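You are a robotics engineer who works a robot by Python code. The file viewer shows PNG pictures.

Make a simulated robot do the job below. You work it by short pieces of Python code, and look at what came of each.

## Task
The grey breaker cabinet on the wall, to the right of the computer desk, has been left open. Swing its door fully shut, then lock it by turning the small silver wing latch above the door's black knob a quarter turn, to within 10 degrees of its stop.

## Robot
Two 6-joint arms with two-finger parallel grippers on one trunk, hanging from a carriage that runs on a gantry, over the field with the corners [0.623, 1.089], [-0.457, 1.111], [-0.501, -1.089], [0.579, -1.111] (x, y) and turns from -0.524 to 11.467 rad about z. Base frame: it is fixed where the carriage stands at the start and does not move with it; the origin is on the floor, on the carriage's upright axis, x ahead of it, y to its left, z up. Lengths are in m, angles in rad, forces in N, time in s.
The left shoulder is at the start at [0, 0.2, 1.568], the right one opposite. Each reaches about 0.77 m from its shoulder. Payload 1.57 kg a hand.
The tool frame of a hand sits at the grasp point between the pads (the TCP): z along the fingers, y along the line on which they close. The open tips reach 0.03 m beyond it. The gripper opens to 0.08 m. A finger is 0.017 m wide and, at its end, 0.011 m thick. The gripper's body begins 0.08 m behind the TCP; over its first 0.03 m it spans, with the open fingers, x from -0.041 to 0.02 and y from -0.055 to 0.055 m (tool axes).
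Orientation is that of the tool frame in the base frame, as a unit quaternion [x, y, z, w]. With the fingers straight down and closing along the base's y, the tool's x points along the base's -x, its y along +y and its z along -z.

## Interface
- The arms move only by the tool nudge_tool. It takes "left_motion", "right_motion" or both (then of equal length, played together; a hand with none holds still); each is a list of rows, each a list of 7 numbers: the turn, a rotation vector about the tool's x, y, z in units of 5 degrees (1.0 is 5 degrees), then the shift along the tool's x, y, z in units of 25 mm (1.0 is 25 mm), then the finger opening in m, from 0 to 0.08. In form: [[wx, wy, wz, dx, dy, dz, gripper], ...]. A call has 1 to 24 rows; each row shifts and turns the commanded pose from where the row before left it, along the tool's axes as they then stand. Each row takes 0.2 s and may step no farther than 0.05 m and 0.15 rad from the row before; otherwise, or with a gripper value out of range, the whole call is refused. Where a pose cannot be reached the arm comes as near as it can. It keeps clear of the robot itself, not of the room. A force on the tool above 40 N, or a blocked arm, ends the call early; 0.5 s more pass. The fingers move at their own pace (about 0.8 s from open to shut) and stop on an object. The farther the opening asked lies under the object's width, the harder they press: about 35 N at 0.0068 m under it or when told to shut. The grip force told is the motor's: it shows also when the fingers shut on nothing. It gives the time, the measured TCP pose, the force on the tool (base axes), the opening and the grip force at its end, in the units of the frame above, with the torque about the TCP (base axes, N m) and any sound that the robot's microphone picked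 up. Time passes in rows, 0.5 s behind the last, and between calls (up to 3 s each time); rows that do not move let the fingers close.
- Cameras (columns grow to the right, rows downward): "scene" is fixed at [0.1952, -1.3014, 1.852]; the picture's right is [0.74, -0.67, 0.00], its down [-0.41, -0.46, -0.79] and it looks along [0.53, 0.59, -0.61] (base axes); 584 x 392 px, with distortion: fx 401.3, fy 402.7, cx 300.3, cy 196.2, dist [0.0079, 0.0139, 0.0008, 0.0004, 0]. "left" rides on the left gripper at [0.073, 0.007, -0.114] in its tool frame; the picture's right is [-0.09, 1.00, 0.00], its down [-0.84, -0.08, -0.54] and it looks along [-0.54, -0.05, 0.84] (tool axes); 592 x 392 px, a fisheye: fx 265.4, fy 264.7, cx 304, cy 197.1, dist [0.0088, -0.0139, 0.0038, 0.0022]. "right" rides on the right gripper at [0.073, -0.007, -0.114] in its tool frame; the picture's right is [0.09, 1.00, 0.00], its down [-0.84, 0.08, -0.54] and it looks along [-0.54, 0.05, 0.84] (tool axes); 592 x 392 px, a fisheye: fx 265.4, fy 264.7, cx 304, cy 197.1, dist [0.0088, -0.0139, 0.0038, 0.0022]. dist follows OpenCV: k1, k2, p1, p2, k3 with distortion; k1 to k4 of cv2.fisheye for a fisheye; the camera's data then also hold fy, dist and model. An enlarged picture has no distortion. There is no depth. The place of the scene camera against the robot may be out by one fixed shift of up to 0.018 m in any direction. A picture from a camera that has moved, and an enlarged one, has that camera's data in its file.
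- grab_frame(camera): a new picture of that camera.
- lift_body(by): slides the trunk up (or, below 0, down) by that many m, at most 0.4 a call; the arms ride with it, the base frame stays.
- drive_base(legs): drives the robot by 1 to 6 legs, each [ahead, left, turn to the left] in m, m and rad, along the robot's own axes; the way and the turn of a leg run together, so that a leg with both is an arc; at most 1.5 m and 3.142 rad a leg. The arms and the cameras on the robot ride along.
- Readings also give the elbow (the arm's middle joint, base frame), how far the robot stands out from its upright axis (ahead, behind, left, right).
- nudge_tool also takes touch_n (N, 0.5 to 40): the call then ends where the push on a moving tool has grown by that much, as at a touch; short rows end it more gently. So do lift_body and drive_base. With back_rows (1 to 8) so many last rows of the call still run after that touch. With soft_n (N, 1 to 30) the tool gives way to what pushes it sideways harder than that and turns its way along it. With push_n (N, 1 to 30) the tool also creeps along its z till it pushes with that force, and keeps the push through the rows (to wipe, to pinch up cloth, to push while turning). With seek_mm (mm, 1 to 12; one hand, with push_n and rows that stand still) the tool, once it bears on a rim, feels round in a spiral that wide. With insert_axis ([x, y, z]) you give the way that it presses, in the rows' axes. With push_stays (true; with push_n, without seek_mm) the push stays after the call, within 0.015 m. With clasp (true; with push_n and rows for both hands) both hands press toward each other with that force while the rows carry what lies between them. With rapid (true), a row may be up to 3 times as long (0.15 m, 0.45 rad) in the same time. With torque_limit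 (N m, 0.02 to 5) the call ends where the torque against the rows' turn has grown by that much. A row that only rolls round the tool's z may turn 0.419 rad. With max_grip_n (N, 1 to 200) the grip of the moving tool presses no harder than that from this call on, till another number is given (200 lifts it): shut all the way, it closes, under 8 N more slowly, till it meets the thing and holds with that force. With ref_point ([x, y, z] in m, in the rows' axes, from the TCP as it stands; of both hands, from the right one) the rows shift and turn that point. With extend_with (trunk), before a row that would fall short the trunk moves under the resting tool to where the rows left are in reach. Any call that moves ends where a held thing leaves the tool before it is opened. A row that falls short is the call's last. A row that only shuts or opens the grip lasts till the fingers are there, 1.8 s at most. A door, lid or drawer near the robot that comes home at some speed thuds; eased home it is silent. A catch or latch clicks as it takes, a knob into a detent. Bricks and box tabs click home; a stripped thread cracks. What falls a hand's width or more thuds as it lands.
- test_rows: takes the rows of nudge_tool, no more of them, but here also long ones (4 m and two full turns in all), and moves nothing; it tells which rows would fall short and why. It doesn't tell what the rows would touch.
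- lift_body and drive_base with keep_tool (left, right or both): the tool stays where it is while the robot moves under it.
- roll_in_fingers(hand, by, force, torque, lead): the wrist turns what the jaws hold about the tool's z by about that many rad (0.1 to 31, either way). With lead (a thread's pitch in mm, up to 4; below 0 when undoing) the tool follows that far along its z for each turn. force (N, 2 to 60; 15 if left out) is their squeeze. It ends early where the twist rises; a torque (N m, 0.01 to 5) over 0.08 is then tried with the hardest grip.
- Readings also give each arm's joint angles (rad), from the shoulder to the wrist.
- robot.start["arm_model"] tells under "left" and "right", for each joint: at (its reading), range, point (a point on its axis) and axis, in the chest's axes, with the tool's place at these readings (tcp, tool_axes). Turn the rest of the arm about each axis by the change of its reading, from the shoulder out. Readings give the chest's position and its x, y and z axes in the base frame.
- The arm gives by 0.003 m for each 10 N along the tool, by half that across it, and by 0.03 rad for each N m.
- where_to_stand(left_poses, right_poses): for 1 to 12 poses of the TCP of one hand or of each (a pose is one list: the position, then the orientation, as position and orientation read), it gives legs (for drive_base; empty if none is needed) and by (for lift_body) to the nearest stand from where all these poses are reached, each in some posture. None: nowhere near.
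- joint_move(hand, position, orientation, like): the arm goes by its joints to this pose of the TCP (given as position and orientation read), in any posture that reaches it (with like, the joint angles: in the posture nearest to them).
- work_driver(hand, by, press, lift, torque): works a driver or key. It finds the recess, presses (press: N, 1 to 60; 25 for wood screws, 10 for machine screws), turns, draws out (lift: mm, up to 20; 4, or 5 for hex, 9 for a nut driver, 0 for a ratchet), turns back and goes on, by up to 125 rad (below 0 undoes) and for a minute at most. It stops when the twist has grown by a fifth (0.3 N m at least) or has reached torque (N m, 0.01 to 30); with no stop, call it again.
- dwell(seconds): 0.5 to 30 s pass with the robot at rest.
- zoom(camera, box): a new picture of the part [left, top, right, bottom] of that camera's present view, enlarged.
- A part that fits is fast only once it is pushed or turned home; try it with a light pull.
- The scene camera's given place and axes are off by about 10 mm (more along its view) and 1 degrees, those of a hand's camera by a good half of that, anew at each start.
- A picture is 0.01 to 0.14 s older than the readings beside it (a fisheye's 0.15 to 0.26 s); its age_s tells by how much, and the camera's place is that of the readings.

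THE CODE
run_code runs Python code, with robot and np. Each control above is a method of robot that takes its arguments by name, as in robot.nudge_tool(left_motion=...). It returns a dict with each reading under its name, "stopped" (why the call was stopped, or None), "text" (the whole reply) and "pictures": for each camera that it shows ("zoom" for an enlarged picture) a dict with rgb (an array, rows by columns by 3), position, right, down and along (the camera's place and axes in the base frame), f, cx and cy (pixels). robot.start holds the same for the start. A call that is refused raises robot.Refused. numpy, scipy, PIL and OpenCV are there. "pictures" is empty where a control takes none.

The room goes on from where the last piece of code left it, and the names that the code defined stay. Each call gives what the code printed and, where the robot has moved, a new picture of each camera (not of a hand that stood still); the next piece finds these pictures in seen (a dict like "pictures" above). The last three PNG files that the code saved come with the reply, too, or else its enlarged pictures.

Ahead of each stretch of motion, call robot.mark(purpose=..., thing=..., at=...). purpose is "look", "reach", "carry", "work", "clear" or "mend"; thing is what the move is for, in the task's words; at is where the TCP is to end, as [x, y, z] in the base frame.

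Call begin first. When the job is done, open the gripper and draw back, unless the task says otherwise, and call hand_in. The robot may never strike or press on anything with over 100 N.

Request:
begin()

```text
The code runs in /workdir/runs/start0.
time: 0.0
left_position: [0.4186, 0.1999, 0.9998]
left_orientation: [-0.001, 1.0, 0.0, 0.001]
left_ft_force: [-0.5, -0.7, -0.1]
left_wrist_torque: [-0.01, 0.03, 0.02]
left_width: 0.0799
left_gripper_force: 0.0
left_joint angles: [0.0, 0.827, 0.0, 0.134, 0.0, -0.96, 0.0]
left_elbow: [0.2444, 0.199, 1.388]
right_position: [0.358, -0.4169, 0.9997]
right_orientation: [0.0, 1.0, 0.0, 0.0]
right_ft_force: [0.6, -0.8, 0.7]
right_wrist_torque: [0.01, -0.04, -0.01]
right_width: 0.0801
right_gripper_force: 0.1
right_joint angles: [0.546, 0.827, 0.0, 0.133, 0.0, -0.96, -0.546]
right_elbow: [0.2103, -0.3264, 1.3863]
trunk travel left (down, up): [-0.567, 0.069]
robot x, y, heading: [-0.002, -0.0024, -0.003]
stands out: [0.46, 0.094, 0.263, 0.472]
chest position: [-0.0003, -0.0003, 1.568]
chest axes: [[1.0, 0.0, 0.0], [0.0, 1.0, 0.0], [0.0, 0.0, 1.0]]
at 0 s; pictures: scene, right, left
```

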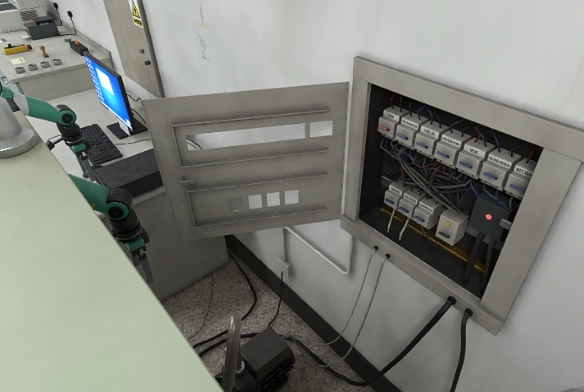

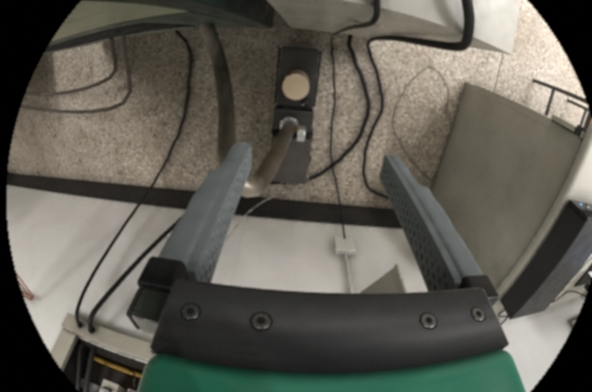

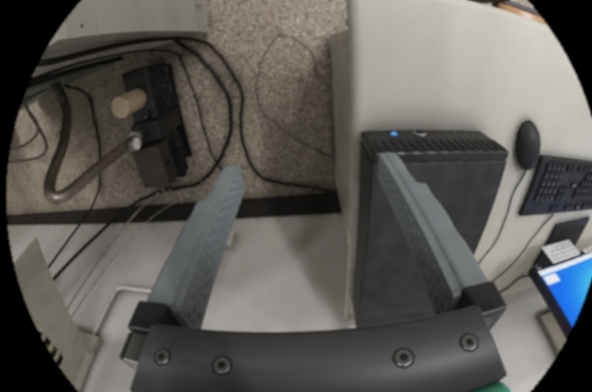

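```python
import json
from PIL import Image
s=robot.start
for k,v in s.items():
    if k not in('pictures','text'): print(k, v)
for k,p in s['pictures'].items():
    print(k,{a:b for a,b in p.items() if a!='rgb'})
Image.fromarray(s['pictures']['scene']['rgb']).resize((1752,1176),Image.LANCZOS).save('scene0.png')
z=robot.zoom(camera='scene',box=[130,60,370,260])
print(z.keys())
p=z['pictures']['zoom'];print({a:b for a,b in p.items() if a!='rgb'},p['rgb'].shape)
Image.fromarray(p['rgb']).save('z1.png')
```

```text
stopped None
time 0.0
left_position [0.4186, 0.1999, 0.9998]
left_orientation [-0.001, 1.0, 0.0, 0.001]
left_ft_force [-0.5, -0.7, -0.1]
left_wrist_torque [-0.01, 0.03, 0.02]
left_width 0.0799
left_gripper_force 0.0
left_joint angles [0.0, 0.827, 0.0, 0.134, 0.0, -0.96, 0.0]
left_elbow [0.2444, 0.199, 1.388]
right_position [0.358, -0.4169, 0.9997]
right_orientation [0.0, 1.0, 0.0, 0.0]
right_ft_force [0.6, -0.8, 0.7]
right_wrist_torque [0.01, -0.04, -0.01]
right_width 0.0801
right_gripper_force 0.1
right_joint angles [0.546, 0.827, 0.0, 0.133, 0.0, -0.96, -0.546]
right_elbow [0.2103, -0.3264, 1.3863]
trunk travel left (down, up) [-0.567, 0.069]
robot x, y, heading [-0.002, -0.0024, -0.003]
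stands out [0.46, 0.094, 0.263, 0.472]
chest position [-0.0003, -0.0003, 1.568]
chest axes [[1.0, 0.0, 0.0], [0.0, 1.0, 0.0], [0.0, 0.0, 1.0]]
arm_model {'left': {'at': [0.0, 0.82659, 0.0, 0.13526, 0.0, -0.95993, 0.0], 'range': [[-1.8675, 1.8675], [-1.15192, 2.16421], [0.0, 0.0], [0.03491, 2.56563], [-2.86234, 2.86234], [-0.95993, 2.00713], [-3.00197, 3.00197]], 'point': [[0.0, 0.1996, 0.0952], [0.0, 0.1996, 0.0], [0.0668, 0.1996, -0.0615], [0.2454, 0.1996, -0.1806], [0.288, 0.1996, -0.251], [0.4192, 0.1996, -0.3425], [0.4193, 0.1996, -0.4125]], 'axis': [[0.0, 0.0, 1.0], [0.0, -1.0, 0.0], [0.0, 0.0, 0.0], [0.0, -1.0, 0.0], [-0.8202, 0.0, 0.5721], [0.0, -1.0, 0.0], [-0.0019, 0.0, 1.0]], 'slides': [False, False, False, False, False, False, False], 'tcp': [0.4196, 0.1996, -0.5675], 'tool_axes': [[-1.0, 0.0, -0.0019], [0.0, 1.0, 0.0], [0.0019, 0.0, -1.0]]}, 'right': {'at': [0.54629, 0.82729, 0.0, 0.13282, 0.0, -0.95993, -0.54629], 'range': [[-1.8675, 1.8675], [-1.15192, 2.16421], [0.0, 0.0], [0.03491, 2.56563], [-2.86234, 2.86234], [-0.95993, 2.00713], [-3.00197, 3.00197]], 'point': [[0.0, -0.1996, 0.0952], [0.0, -0.1996, 0.0], [0.0572, -0.2343, -0.0615], [0.2098, -0.3272, -0.1804], [0.2461, -0.3492, -0.2509], [0.358, -0.4173, -0.3426], [0.358, -0.4173, -0.4126]], 'axis': [[0.0, 0.0, -1.0], [-0.5196, -0.8544, 0.0], [0.0, 0.0, 0.0], [-0.5196, -0.8544, 0.0], [0.7, -0.4256, -0.5735], [-0.5195, -0.8545, 0.0001], [0.0001, -0.0001, -1.0]], 'slides': [False, False, False, False, False, False, False], 'tcp': [0.358, -0.4173, -0.5676], 'tool_axes': [[-1.0, -0.0001, -0.0001], [-0.0001, 1.0, -0.0001], [0.0001, -0.0001, -1.0]]}}
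scene {'position': array([ 0.1952, -1.3014,  1.852 ]), 'right': array([ 0.7436, -0.6686,  0.    ]), 'down': array([-0.4106, -0.4566, -0.7893]), 'along': array([ 0.5277,  0.5869, -0.614 ]), 'f': 401.3, 'cx': 300.3, 'cy': 196.2, 'fy': 402.7, 'dist': array([0.0079, 0.0139, 0.0008, 0.0004, 0.    ]), 'model': 'radial', 'age_s': 0.089}
right {'position': array([ 0.2854, -0.4251,  1.1132]), 'right': array([-9.310e-02,  9.956e-01,  4.000e-04]), 'down': array([0.8376, 0.0781, 0.5407]), 'along': array([ 0.5383,  0.0506, -0.8412]), 'f': 265.4, 'cx': 304.0, 'cy': 197.1, 'fy': 264.7, 'dist': array([ 0.0088, -0.0139,  0.0038,  0.0022]), 'model': 'fisheye', 'age_s': 0.216}
left {'position': array([0.3464, 0.2062, 1.1134]), 'right': array([0.0925, 0.9957, 0.    ]), 'down': array([ 0.8359, -0.0778,  0.5434]), 'along': array([ 0.541 , -0.0503, -0.8395]), 'f': 265.4, 'cx': 304.0, 'cy': 197.1, 'fy': 264.7, 'dist': array([ 0.0088, -0.0139,  0.0038,  0.0022]), 'model': 'fisheye', 'age_s': 0.191}
dict_keys(['stopped', 'text', '1.97 times; it has an f, cx and cy of its own', 'pictures'])
{'position': array([ 0.1952, -1.3014,  1.852 ]), 'right': array([ 0.7436, -0.6686,  0.    ]), 'down': array([-0.4106, -0.4566, -0.7893]), 'along': array([ 0.5277,  0.5869, -0.614 ]), 'f': 788.7, 'cx': 390.6, 'cy': 266.6, 'age_s': 0.089} (391, 584, 3)
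at 0 s; pictures: scene0.png, z1.png
```

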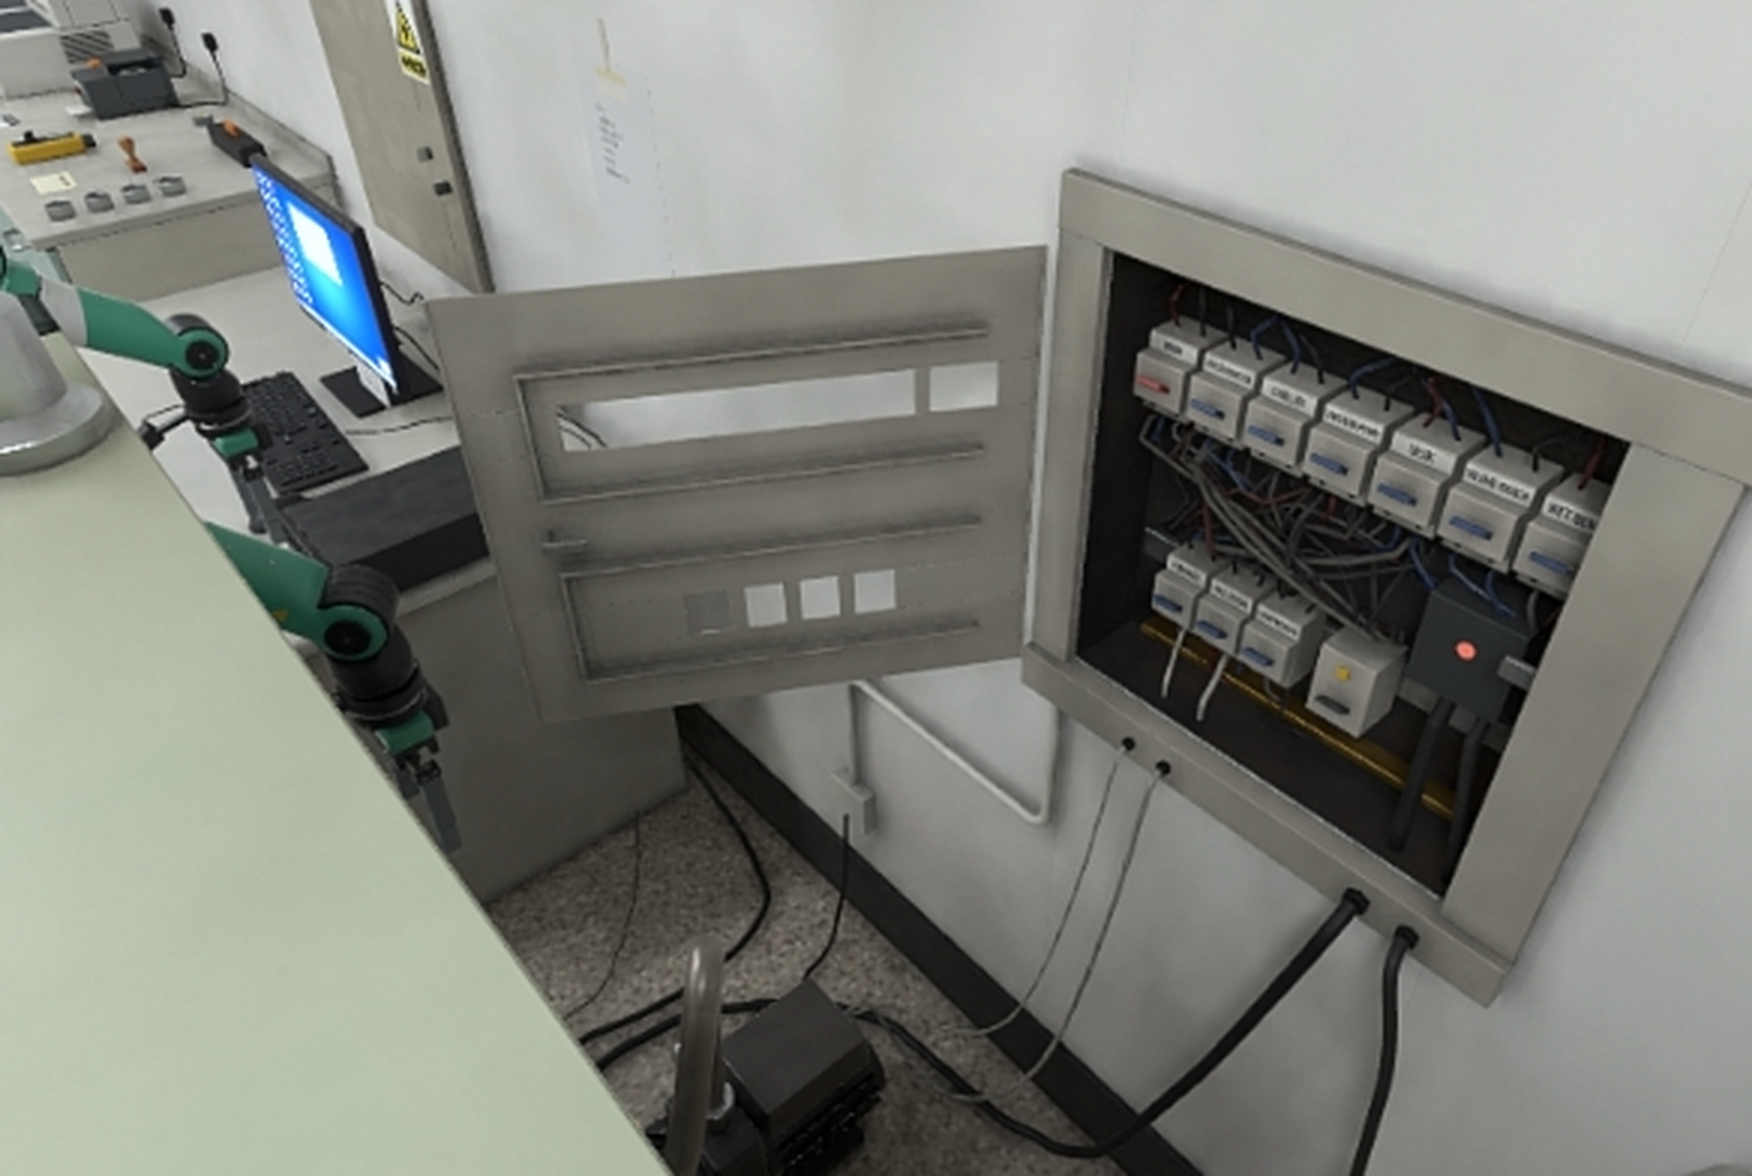

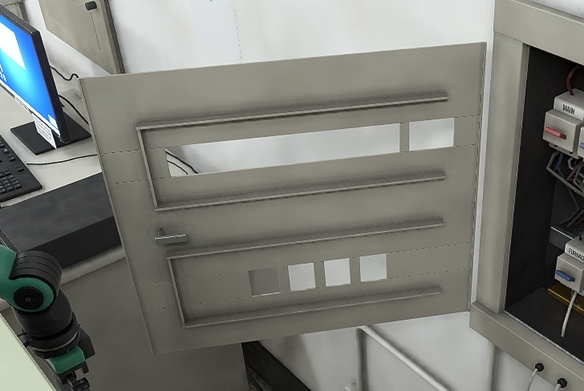

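```python
import cv2
from scipy.spatial.transform import Rotation as Rot
def ray(p,u,v):
    if p.get('model')=='fisheye':
        K=np.array([[p['f'],0,p['cx']],[0,p['fy'],p['cy']],[0,0,1]])
        x,y=(u-p['cx'])/p['f'],(v-p['cy'])/p['fy']
        td=np.hypot(x,y);t=td;k=p['dist']
        for i in range(30): t=td/(1+k[0]*t**2+k[1]*t**4+k[2]*t**6+k[3]*t**8)
        d=np.array([x/td*np.sin(t),y/td*np.sin(t),np.cos(t)])
    elif p.get('model')=='radial':
        K=np.array([[p['f'],0,p['cx']],[0,p['fy'],p['cy']],[0,0,1]])
        q=cv2.undistortPoints(np.array([[[u,v]]],float),K,np.array(p['dist']))[0,0]
        d=np.array([q[0],q[1],1])
    else:
        d=np.array([(u-p['cx'])/p['f'],(v-p['cy'])/p.get('fy',p['f']),1])
    w=d[0]*np.array(p['right'])+d[1]*np.array(p['down'])+d[2]*np.array(p['along'])
    return np.array(p['position']),w/np.linalg.norm(w)
def proj(p,X):
    d=np.array(X)-p['position'];c=np.array([d@p['right'],d@p['down'],d@p['along']])
    if p.get('model')=='fisheye':
        r=np.hypot(c[0],c[1]);t=np.arctan2(r,c[2]);k=p['dist']
        td=t*(1+k[0]*t**2+k[1]*t**4+k[2]*t**6+k[3]*t**8)
        return np.array([p['cx']+p['f']*td*c[0]/r,p['cy']+p['fy']*td*c[1]/r])
    x,y=c[0]/c[2],c[1]/c[2]
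    if p.get('model')=='radial':
        k1,k2,p1,p2,k3=p['dist'];r2=x*x+y*y;f=1+k1*r2+k2*r2*r2+k3*r2**3
        x,y=x*f+2*p1*x*y+p2*(r2+2*x*x),y*f+p1*(r2+2*y*y)+2*p2*x*y
    return np.array([p['cx']+p['f']*x,p['cy']+p.get('fy',p['f'])*y])
def tri(rays):
    A=np.zeros((3,3));b=np.zeros(3)
    for o,d in rays:
        M=np.eye(3)-np.outer(d,d);A+=M;b+=M@o
    X=np.linalg.solve(A,b)
    return X,[float(np.linalg.norm(np.cross(X-o,d))) for o,d in rays]
def hit(r,n,c):
    o,d=r;n=np.array(n,float);return o+d*(c-n@o)/(n@d)
def up(rgb,name,k=3):
    Image.fromarray(rgb).resize((rgb.shape[1]*k,rgb.shape[0]*k),Image.LANCZOS).save(name)
np.set_printoptions(precision=4,suppress=True)
P0=s['pictures']
up(P0['right']['rgb'],'r0.png');up(P0['left']['rgb'],'l0.png')
```

```text
at 0 s; pictures: r0.png, l0.png
```

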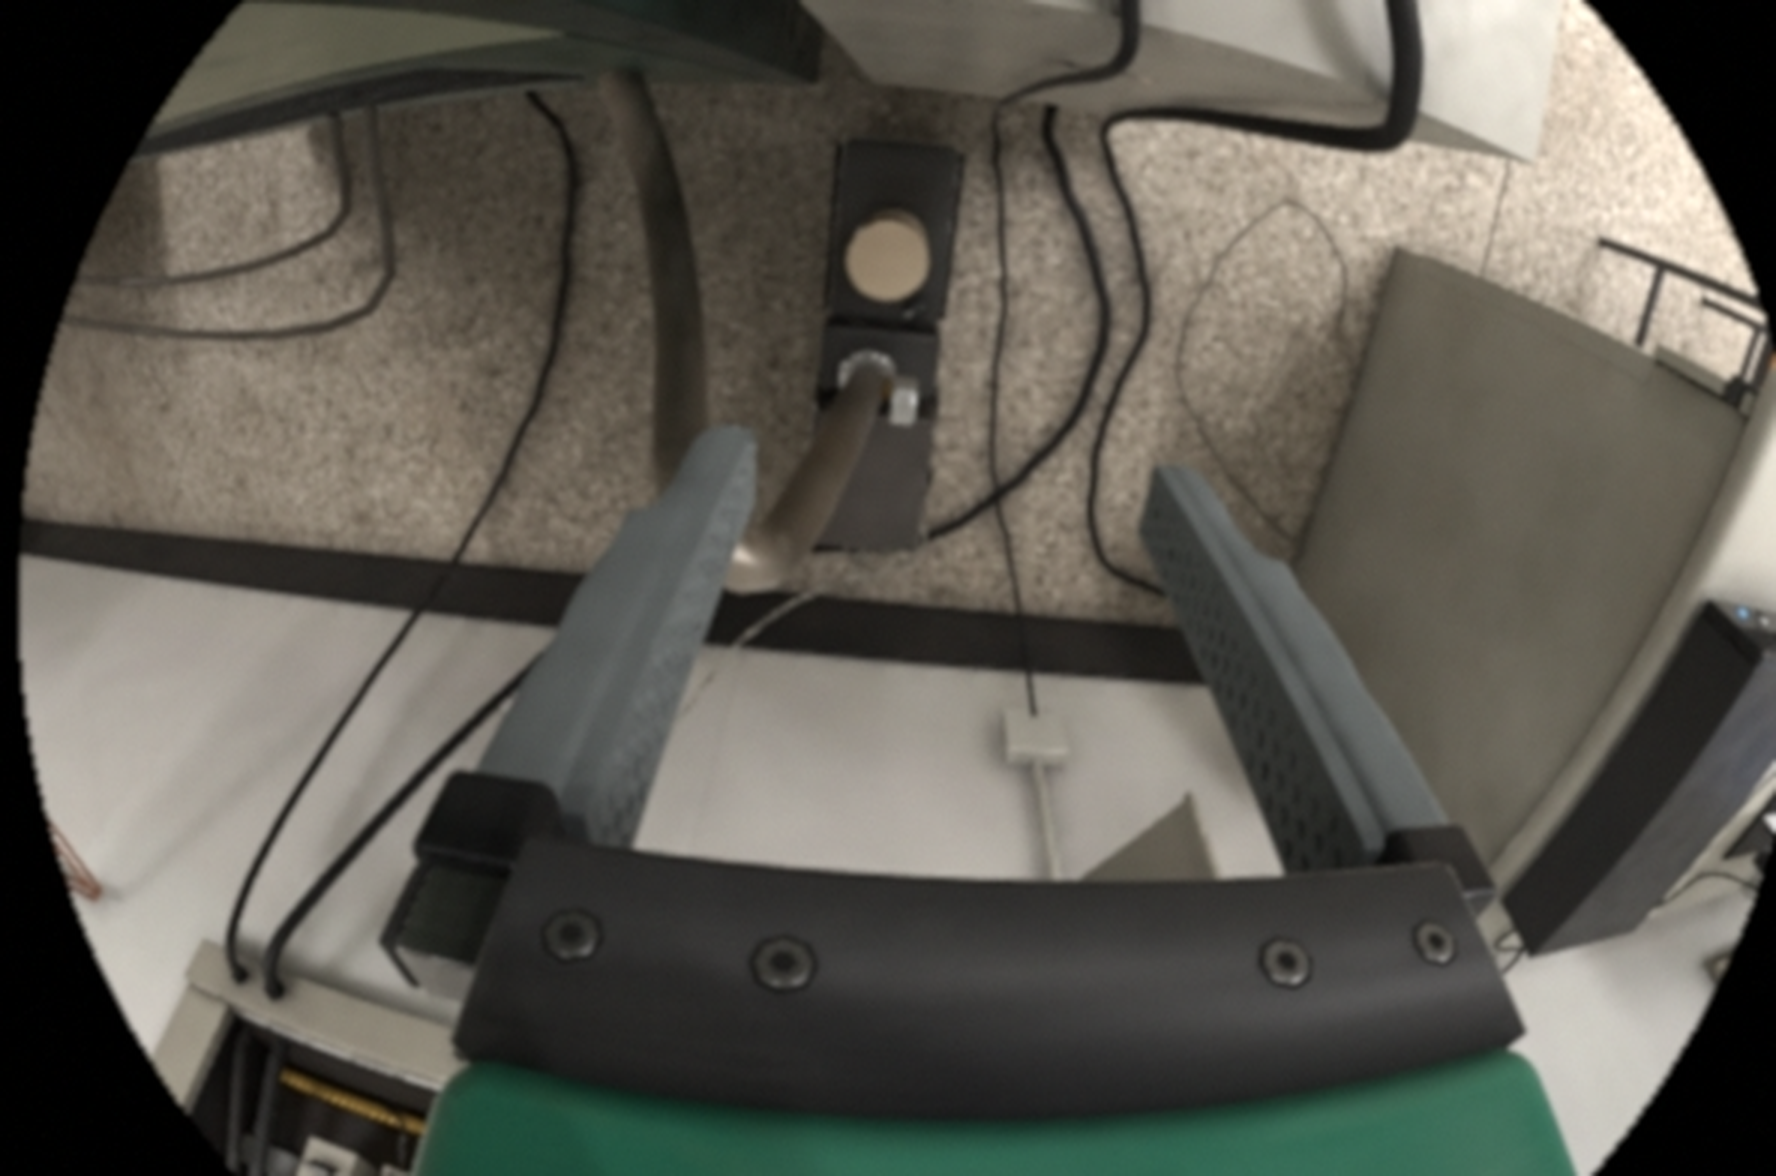

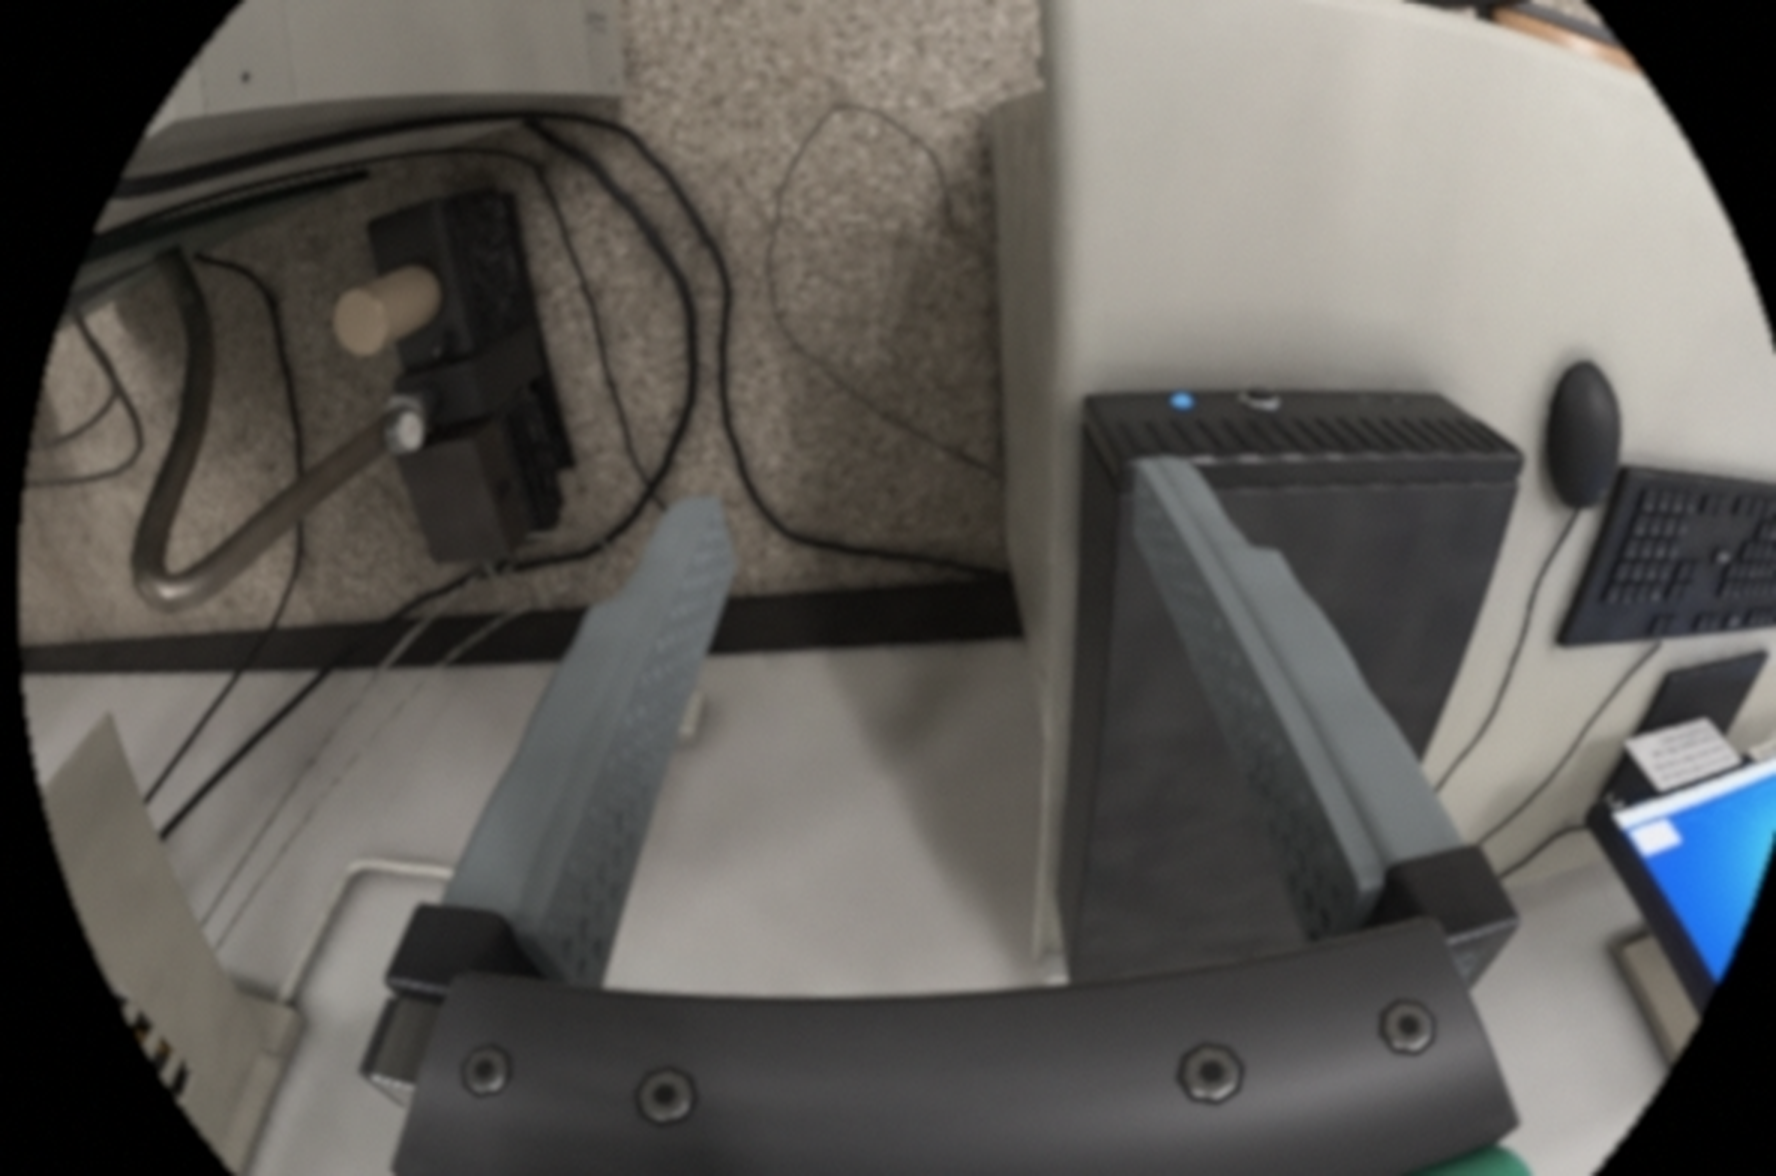

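```python
def r3(c,u,v,P=P0,k=3): return ray(P[c],(u+.5)/k-.5,(v+.5)/k-.5)
print('door bottom free',tri([r3('scene',541,722),r3('right',1191,791),r3('left',109,711)]))
print(tri([r3('right',1191,791),r3('left',109,711)]))
print('grom1',tri([r3('scene',1355,901),r3('right',275,993)]))
print('grom2',tri([r3('scene',1405,937),r3('right',240,975)]))
print('frame BR',tri([r3('scene',1490,1005),r3('right',205,940)]))
print('frame BL',tri([r3('scene',1023,682),r3('left',298,1012)]))
print('box',tri([r3('scene',846,818),r3('right',1034,712)]))
for u,v in[(30,520),(500,568),(850,598),(1170,630)]: print('floor-wall',hit(r3('right',u,v),[0,0,1],0))
for u,v in[(700,705),(900,895),(1100,1080)]: print('floor-wall sc',hit(r3('scene',u,v+35),[0,0,1],0))
```

```text
door bottom free (array([ 0.531 , -0.292 ,  0.8955]), [0.019264026010366114, 0.016147616336948698, 0.009297164447215673])
(array([ 0.5169, -0.2873,  0.8995]), [0.005939709125192375, 0.005939709125192601])
grom1 (array([ 1.0346, -1.0423,  0.8605]), [0.010218343809283484, 0.010218343809283265])
grom2 (array([ 1.0323, -1.098 ,  0.8584]), [0.012066369153449117, 0.012066369153449179])
frame BR (array([ 1.0435, -1.1856,  0.831 ]), [0.013931043456854615, 0.013931043456854423])
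frame BL (array([ 1.0432, -0.5805,  0.8439]), [0.004654226714240596, 0.004654226714240777])
box (array([ 1.0877, -0.1564,  0.1946]), [0.010661792345010584, 0.01066179234501074])
floor-wall [ 0.9874 -2.7729  0.    ]
floor-wall [ 1.0148 -1.098   0.    ]
floor-wall [ 1.0189 -0.462   0.    ]
floor-wall [1.0349 0.1044 0.    ]
floor-wall sc [1.1104 0.3686 0.    ]
floor-wall sc [ 1.1055 -0.2836 -0.    ]
floor-wall sc [ 1.1089 -0.7601  0.    ]
at 0 s; pictures: none, as the robot has not moved
```

```python
Z={}
for n,b in dict(a=[325,50,415,110],b=[315,190,405,250],c=[130,80,220,140],d=[150,165,270,245],e=[470,270,560,345],f=[464,120,584,200]).items():
    Z[n]=robot.zoom(camera='scene',box=b)['pictures']['zoom']
def sheet(ims,name,cols=2):
    h=max(i.shape[0] for i in ims);w=max(i.shape[1] for i in ims)
    rows=(len(ims)+cols-1)//cols
    S=np.zeros((h*rows,w*cols,3),np.uint8)
    for k,i in enumerate(ims): S[(k//cols)*h:(k//cols)*h+i.shape[0],(k%cols)*w:(k%cols)*w+i.shape[1]]=i
    Image.fromarray(S).save(name);print(h,w,[i.shape for i in ims])
sheet([Z[n]['rgb'] for n in 'abcdef'],'sh.png')
```

```text
391 584 [(391, 584, 3), (391, 584, 3), (391, 584, 3), (391, 584, 3), (391, 584, 3), (391, 584, 3)]
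at 0 s; pictures: sh.png
```

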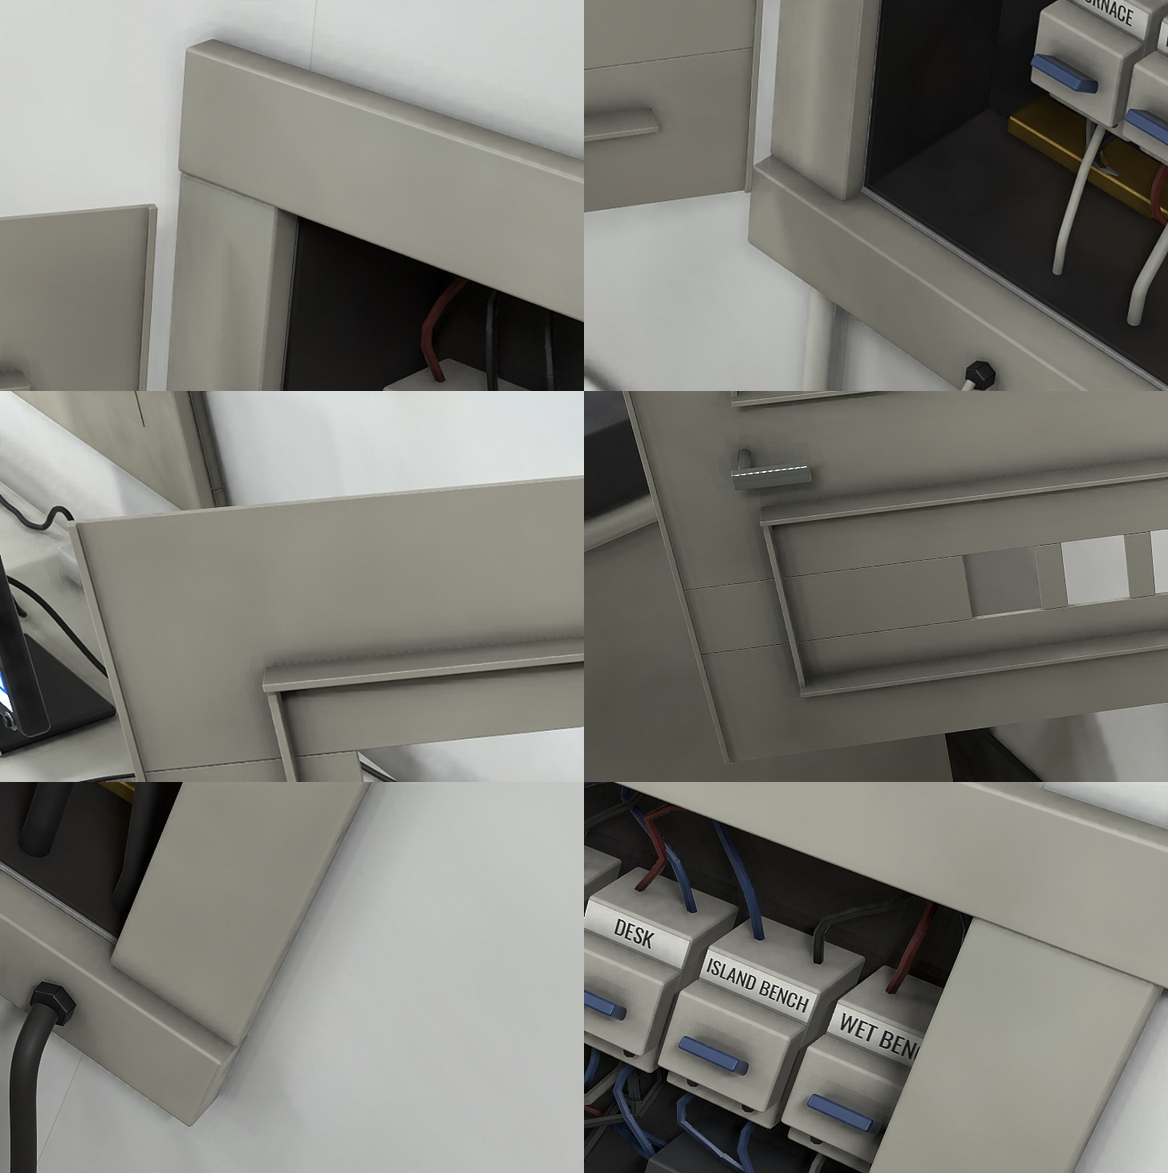

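```python
from scipy.optimize import least_squares
obs=[(Z['a'],(154,205),'ht'),(Z['b'],(164,190),'hb'),(Z['c'],(73,130),'ft'),(Z['d'],(146,373),'fb')]
def pts(x):
    hx,hy,fx,fy,z0,z1=x[:6]
    return dict(ht=[hx,hy,z1],hb=[hx,hy,z0],ft=[fx,fy,z1],fb=[fx,fy,z0])
def res(x):
    P=pts(x);r=[]
    dR=Rot.from_rotvec(x[6:9]);dt=x[9:12]
    def sc(ry): return (ry[0]+dt,dR.apply(ry[1]))
    def e(ry,X,sig): return list(np.cross(np.array(X)-ry[0],ry[1])/sig)
    for p,uv,n in obs: r+=e(sc(ray(p,*uv)),P[n],.002)
    r+=e(r3('right',1191,791),P['fb'],.006)+e(r3('left',109,711),P['fb'],.01)
    G1,G2,BR,BL=x[12:15],x[15:18],x[18:21],x[21:24]
    r+=e(sc(r3('scene',1355,901)),G1,.003)+e(r3('right',275,993),G1,.012)
    r+=e(sc(r3('scene',1405,937)),G2,.003)+e(r3('right',240,975),G2,.012)
    r+=e(sc(ray(Z['e'],190,343)),BR,.002)+e(r3('right',205,940),BR,.015)
    r+=e(sc(ray(Z['b'],165,242)),BL,.002)+e(r3('left',298,1012),BL,.02)
    r+=[(BR[2]-BL[2])/.001,(G1[2]-G2[2])/.002]
    r+=list(x[6:9]/.012)+list(dt/.01)
    return r
x0=[1.04,-.58,.52,-.29,.9,1.45,0,0,0,0,0,0,1.03,-1.04,.86,1.03,-1.1,.86,1.04,-1.18,.83,1.04,-.58,.84]
o=least_squares(res,x0);x=o.x;print(x,o.cost)
H=x[:2];F=x[2:4];print('W',np.linalg.norm(F-H),'dir',np.degrees(np.arctan2(*(F-H)[::-1])))
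dR=Rot.from_rotvec(x[6:9]);dt=x[9:12]
def sc(ry): return (ry[0]+dt,dR.apply(ry[1]))
u=(F-H)/np.linalg.norm(F-H);n=np.array([u[1],-u[0],0])
L=hit(sc(ray(Z['d'],160,61)),n,n[:2]@H);print('latch',L,(L[:2]-H)@u)
for nm,p,uv in[('TL',Z['a'],(187,50)),('BL',Z['b'],(165,242)),('BR',Z['e'],(190,343)),('inTL',Z['a'],(277,208)),('inTR',Z['f'],(388,133)),('outTR',Z['f'],(575,204))]:
    print(nm,hit(sc(ray(p,*uv)),[1,0,0],x[18]))
```

```text
[ 1.0011 -0.5753  0.5187 -0.288   0.8944  1.4066  0.0064  0.0125  0.0069
 -0.0109  0.0013 -0.0017  1.0095 -1.0263  0.8635  1.0077 -1.0813  0.8635
  1.0151 -1.1672  0.8371  1.0184 -0.5636  0.8372] 2.816001220308274
W 0.561430404944924 dir 149.23063303564015
latch [ 0.5687 -0.3178  1.1519] 0.5032107903629746
TL [ 1.0151 -0.5753  1.4699]
BL [ 1.0151 -0.5665  0.841 ]
BR [ 1.0151 -1.1672  0.8373]
inTL [ 1.0151 -0.631   1.4175]
inTR [ 1.0151 -1.0961  1.4181]
outTR [ 1.0151 -1.1679  1.4177]
at 0 s; pictures: none, as the robot has not moved
```

```python
for nm,uv in dict(slotTL=(556,405),slotBL=(565,451),slotTR=(997,362),slotBR=(997,405),lowTL=(685,595),lowBL=(690,634),lowBR=(895,610)).items():
    X=hit(sc(r3('scene',*uv)),n,n[:2]@H);print(nm,round((X[:2]-H)@u,3),round(X[2],3))
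print('green floor corner',hit(r3('right',815,80),[0,0,1],0),hit(r3('left',368,175),[0,0,1],0),tri([r3('right',815,80),r3('left',368,175)]))
print('rack floor',hit(r3('right',875,80),[0,0,1],0),hit(r3('right',1110,115),[0,0,1],0))
print('rack top corner',tri([r3('right',1532,162),r3('left',622,97)]))
print('desk floor corner',hit(r3('right',1398,250),[0,0,1],0))
print('pc',tri([r3('right',1712,603),r3('left',1087,398)]),tri([r3('right',1757,655),r3('left',1120,470)]))
for xx in(0,.05,.1,.15,.2):
    print(xx,[hit(sc(r3('scene',*uv)),[1,0,0],xx) for uv in[(75,345),(300,660),(660,1170)]])
for uv in[(135,155),(350,100),(560,35),(300,5),(130,160)]:
    o_,d_=r3('right',*uv);print(uv,d_,[o_+d_*(xx-o_[0])/d_[0] for xx in(.05,.1,.15)])
```

```text
slotTL 0.471 1.294
slotBL 0.472 1.244
slotTR 0.044 1.291
slotBR 0.043 1.243
lowTL 0.38 1.052
lowBL 0.382 0.998
lowBR 0.152 0.994
green floor corner [ 0.2131 -0.5604  0.    ] [ 0.2208 -0.6262  0.    ] (array([ 0.2262, -0.5482,  0.104 ]), [0.00634683863621503, 0.006346838636215025])
rack floor [ 0.2086 -0.4817  0.    ] [ 0.216  -0.1667  0.    ]
rack top corner (array([0.2417, 0.0238, 0.6026]), [0.049377580293842115, 0.0493775802938421])
desk floor corner [0.3069 0.323  0.    ]
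pc (array([0.4696, 0.2782, 0.753 ]), [0.005507770321245856, 0.0055077703212455505]) (array([0.476 , 0.2781, 0.8218]), [0.006218514923246441, 0.006218514923246548])
0 [array([ 0.    , -3.6453,  2.7747]), array([ 0.    , -2.6967,  2.8687]), array([ 0.    , -1.8647,  2.9472])]
0.05 [array([ 0.05  , -3.009 ,  2.5239]), array([ 0.05  , -2.3177,  2.5924]), array([ 0.05  , -1.7115,  2.6496])]
0.1 [array([ 0.1   , -2.3726,  2.273 ]), array([ 0.1   , -1.9388,  2.316 ]), array([ 0.1   , -1.5583,  2.3519])]
0.15 [array([ 0.15  , -1.7363,  2.0222]), array([ 0.15  , -1.5599,  2.0397]), array([ 0.15  , -1.4051,  2.0543])]
0.2 [array([ 0.2   , -1.1   ,  1.7714]), array([ 0.2   , -1.1809,  1.7634]), array([ 0.2   , -1.2519,  1.7567])]
(135, 155) [-0.0622 -0.7929 -0.6062] [array([ 0.05  , -3.4271, -1.1822]), array([ 0.1   , -2.7895, -0.6946]), array([ 0.15  , -2.1518, -0.2071])]
(350, 100) [-0.0716 -0.6161 -0.7844] [array([ 0.05  , -2.4509, -1.4663]), array([ 0.1   , -2.0206, -0.9184]), array([ 0.15  , -1.5903, -0.3705])]
(560, 35) [-0.1218 -0.4066 -0.9055] [array([ 0.05  , -1.2107, -0.6364]), array([ 0.1   , -1.0438, -0.2648]), array([ 0.15  , -0.877 ,  0.1069])]
(300, 5) [-0.1889 -0.6514 -0.7348] [array([ 0.05  , -1.2368,  0.1976]), array([ 0.1   , -1.0644,  0.3921]), array([ 0.15  , -0.892 ,  0.5866])]
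(130, 160) [-0.0583 -0.7968 -0.6015] [array([ 0.05  , -3.6413, -1.3147]), array([ 0.1   , -2.9582, -0.799 ]), array([ 0.15  , -2.275 , -0.2833])]
at 0 s; pictures: none, as the robot has not moved
```

```python
for n_,b in dict(g=[0,60,150,160],h=[168,170,213,200],i=[465,190,555,250],j=[360,80,560,320]).items():
    Z[n_]=robot.zoom(camera='scene',box=b)['pictures']['zoom']
sheet([Z[k]['rgb'] for k in 'ghij'],'sh.png')
```

```text
391 584 [(391, 584, 3), (391, 584, 3), (391, 584, 3), (391, 584, 3)]
at 0 s; pictures: sh.png
```

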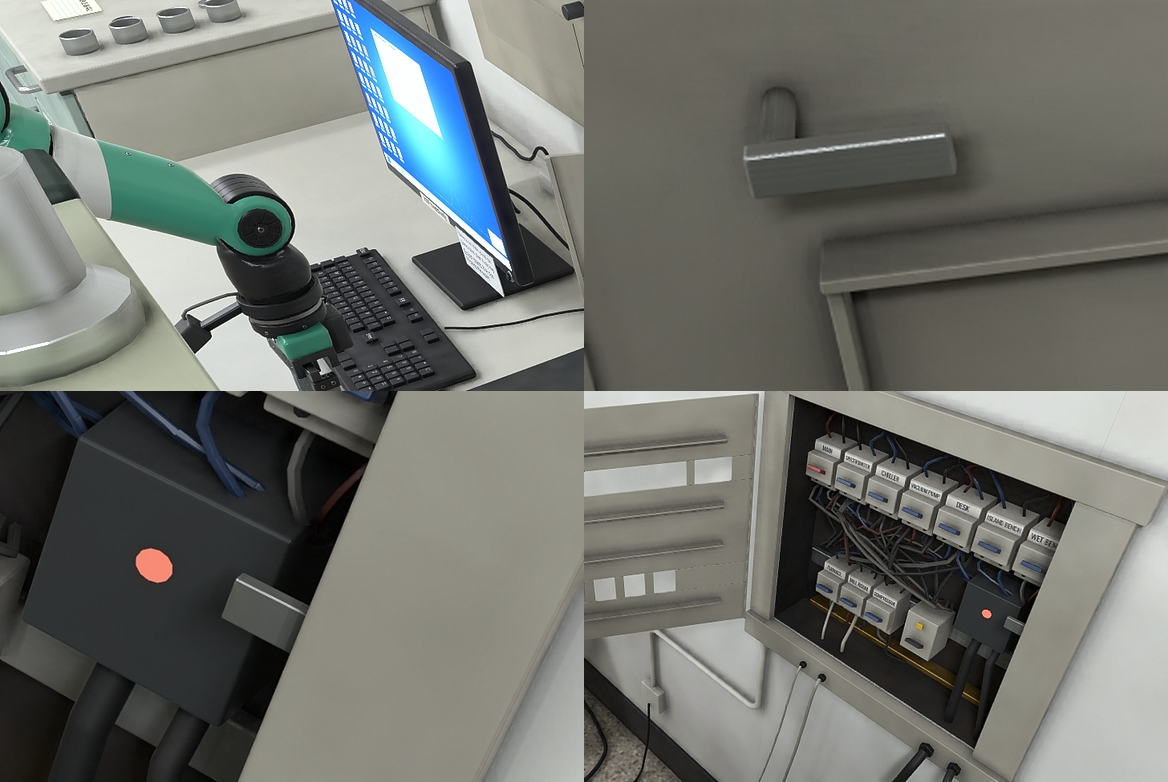

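```python
for xx in(1.015,1.03,1.045):
    print(xx,[hit(sc(ray(Z['i'],*uv)),[1,0,0],xx) for uv in[(238,187),(222,222),(303,222)]])
for uv in[(194,100),(165,165),(368,150)]:
    for off in (0,.03):
        X=hit(sc(ray(Z['h'],*uv)),n,n[:2]@H-off);print(uv,off,round((X[:2]-H)@u,3),round(X[2],3))
for zz in(1.3,1.4,1.5,1.6): print(zz,hit(sc(ray(Z['g'],80,200)),[0,0,1],zz),hit(sc(ray(Z['g'],215,388)),[0,0,1],zz),hit(sc(r3('scene',660,1170)),[0,0,1],zz))
AM=s['arm_model']
def fk(hand,q):
    m=AM[hand];R=np.eye(3);t=np.zeros(3);P=[]
    for i in range(7):
        p=np.array(m['point'][i]);P.append(R@p+t)
        a=np.array(m['axis'][i])
        if np.linalg.norm(a)<.5: continue
        Ri=Rot.from_rotvec(a/np.linalg.norm(a)*(q[i]-m['at'][i])).as_matrix()
        t=t+R@(p-Ri@p);R=R@Ri
    return R@np.array(m['tcp'])+t,R@np.array(m['tool_axes']).T,P
def Rz(a): return Rot.from_euler('z',a).as_matrix()
def ik(hand,pos,Rm,base,q0):
    c=np.array([base[0],base[1],base[3]]);Rb=Rz(base[2])
    p=Rb.T@(np.array(pos)-c);Rt=Rb.T@Rm
    idx=[0,1,3,4,5,6];rg=np.array(AM[hand]['range'])[idx]
    def f(v):
        q=np.zeros(7);q[idx]=v;a,b,_=fk(hand,q)
        return np.r_[a-p,.2*Rot.from_matrix(b@Rt.T).as_rotvec()]
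    o=least_squares(f,np.clip(np.array(q0)[idx],rg[:,0]+1e-4,rg[:,1]-1e-4),bounds=(rg[:,0],rg[:,1]))
    q=np.zeros(7);q[idx]=o.x;P=fk(hand,q)[2]
    return q,np.linalg.norm(o.fun),Rb@P[3]+c,Rb@P[5]+c
print(fk('right',s['right_joint angles'])[:2])
```

```text
1.015 [array([ 1.015 , -1.0723,  1.2106]), array([ 1.015 , -1.0715,  1.193 ]), array([ 1.015 , -1.0968,  1.2098])]
1.03 [array([ 1.03  , -1.0681,  1.199 ]), array([ 1.03  , -1.0674,  1.1811]), array([ 1.03  , -1.0931,  1.1982])]
1.045 [array([ 1.045 , -1.064 ,  1.1875]), array([ 1.045 , -1.0633,  1.1692]), array([ 1.045 , -1.0894,  1.1866])]
(194, 100) 0 0.503 1.151
(194, 100) 0.03 0.498 1.171
(165, 165) 0 0.513 1.133
(165, 165) 0.03 0.508 1.154
(368, 150) 0 0.467 1.131
(368, 150) 0.03 0.463 1.152
1.3 [0.2914 0.1335 1.3   ] [ 0.2871 -0.2339  1.3   ] [ 0.2767 -1.0168  1.3   ]
1.4 [ 0.272 -0.127  1.4  ] [ 0.2684 -0.4277  1.4   ] [ 0.2599 -1.0683  1.4   ]
1.5 [ 0.2525 -0.3875  1.5   ] [ 0.2497 -0.6214  1.5   ] [ 0.2431 -1.1198  1.5   ]
1.6 [ 0.233 -0.648  1.6  ] [ 0.2311 -0.8152  1.6   ] [ 0.2263 -1.1712  1.6   ]
(array([ 0.358 , -0.4171, -0.5677]), array([[-1.    , -0.0001, -0.0001],
       [-0.0001,  1.    , -0.    ],
       [ 0.0001, -0.    , -1.    ]]))
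at 0 s; pictures: none, as the robot has not moved
```

```python
Z['k']=robot.zoom(camera='right',box=[350,0,530,120])['pictures']['zoom']
Z['l']=robot.zoom(camera='left',box=[40,0,220,120])['pictures']['zoom']
Z['m']=robot.zoom(camera='right',box=[220,0,400,120])['pictures']['zoom']
Z['n']=robot.zoom(camera='right',box=[30,0,230,130])['pictures']['zoom']
sheet([Z[k]['rgb'] for k in 'klmn'],'sh.png')
for c,uv in[('right',(1532,162)),('right',(1560,5)),('right',(1130,30)),('right',(1400,20)),('left',(622,97)),('left',(620,3)),('left',(250,3)),('left',(160,122))]:
    o_,d_=r3(c,*uv);print(c,uv,d_,[hit((o_,d_),[0,0,1],z) for z in(0,.4,.8)])
```

```text
592 592 [(592, 592, 3), (592, 592, 3), (592, 592, 3), (592, 592, 3)]
right (1532, 162) [-0.1362  0.6562 -0.7422] [array([0.0811, 0.5592, 0.    ]), array([0.1545, 0.2055, 0.4   ]), array([ 0.2279, -0.1482,  0.8   ])]
right (1560, 5) [-0.3173  0.6315 -0.7075] [array([-0.2138,  0.5686,  0.    ]), array([-0.0345,  0.2115,  0.4   ]), array([ 0.1449, -0.1455,  0.8   ])]
right (1130, 30) [-0.1691  0.2324 -0.9578] [array([ 0.0888, -0.1549,  0.    ]), array([ 0.1595, -0.252 ,  0.4   ]), array([ 0.2301, -0.3491,  0.8   ])]
right (1400, 20) [-0.2506  0.5034 -0.8269] [array([-0.052 ,  0.2525,  0.    ]), array([0.0692, 0.009 , 0.4   ]), array([ 0.1905, -0.2344,  0.8   ])]
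left (622, 97) [-0.1014 -0.326  -0.9399] [array([ 0.2263, -0.18  ,  0.    ]), array([ 0.2695, -0.0413,  0.4   ]), array([0.3126, 0.0975, 0.8   ])]
left (620, 3) [-0.2153 -0.3084 -0.9266] [array([ 0.0876, -0.1643,  0.    ]), array([ 0.1806, -0.0312,  0.4   ]), array([0.2736, 0.1019, 0.8   ])]
left (250, 3) [-0.3219 -0.6427 -0.6953] [array([-0.1691, -0.823 ,  0.    ]), array([ 0.0161, -0.4532,  0.4   ]), array([ 0.2013, -0.0835,  0.8   ])]
left (160, 122) [-0.2297 -0.7424 -0.6293] [array([-0.0599, -1.1072,  0.    ]), array([ 0.0861, -0.6354,  0.4   ]), array([ 0.232 , -0.1635,  0.8   ])]
at 0 s; pictures: sh.png
```

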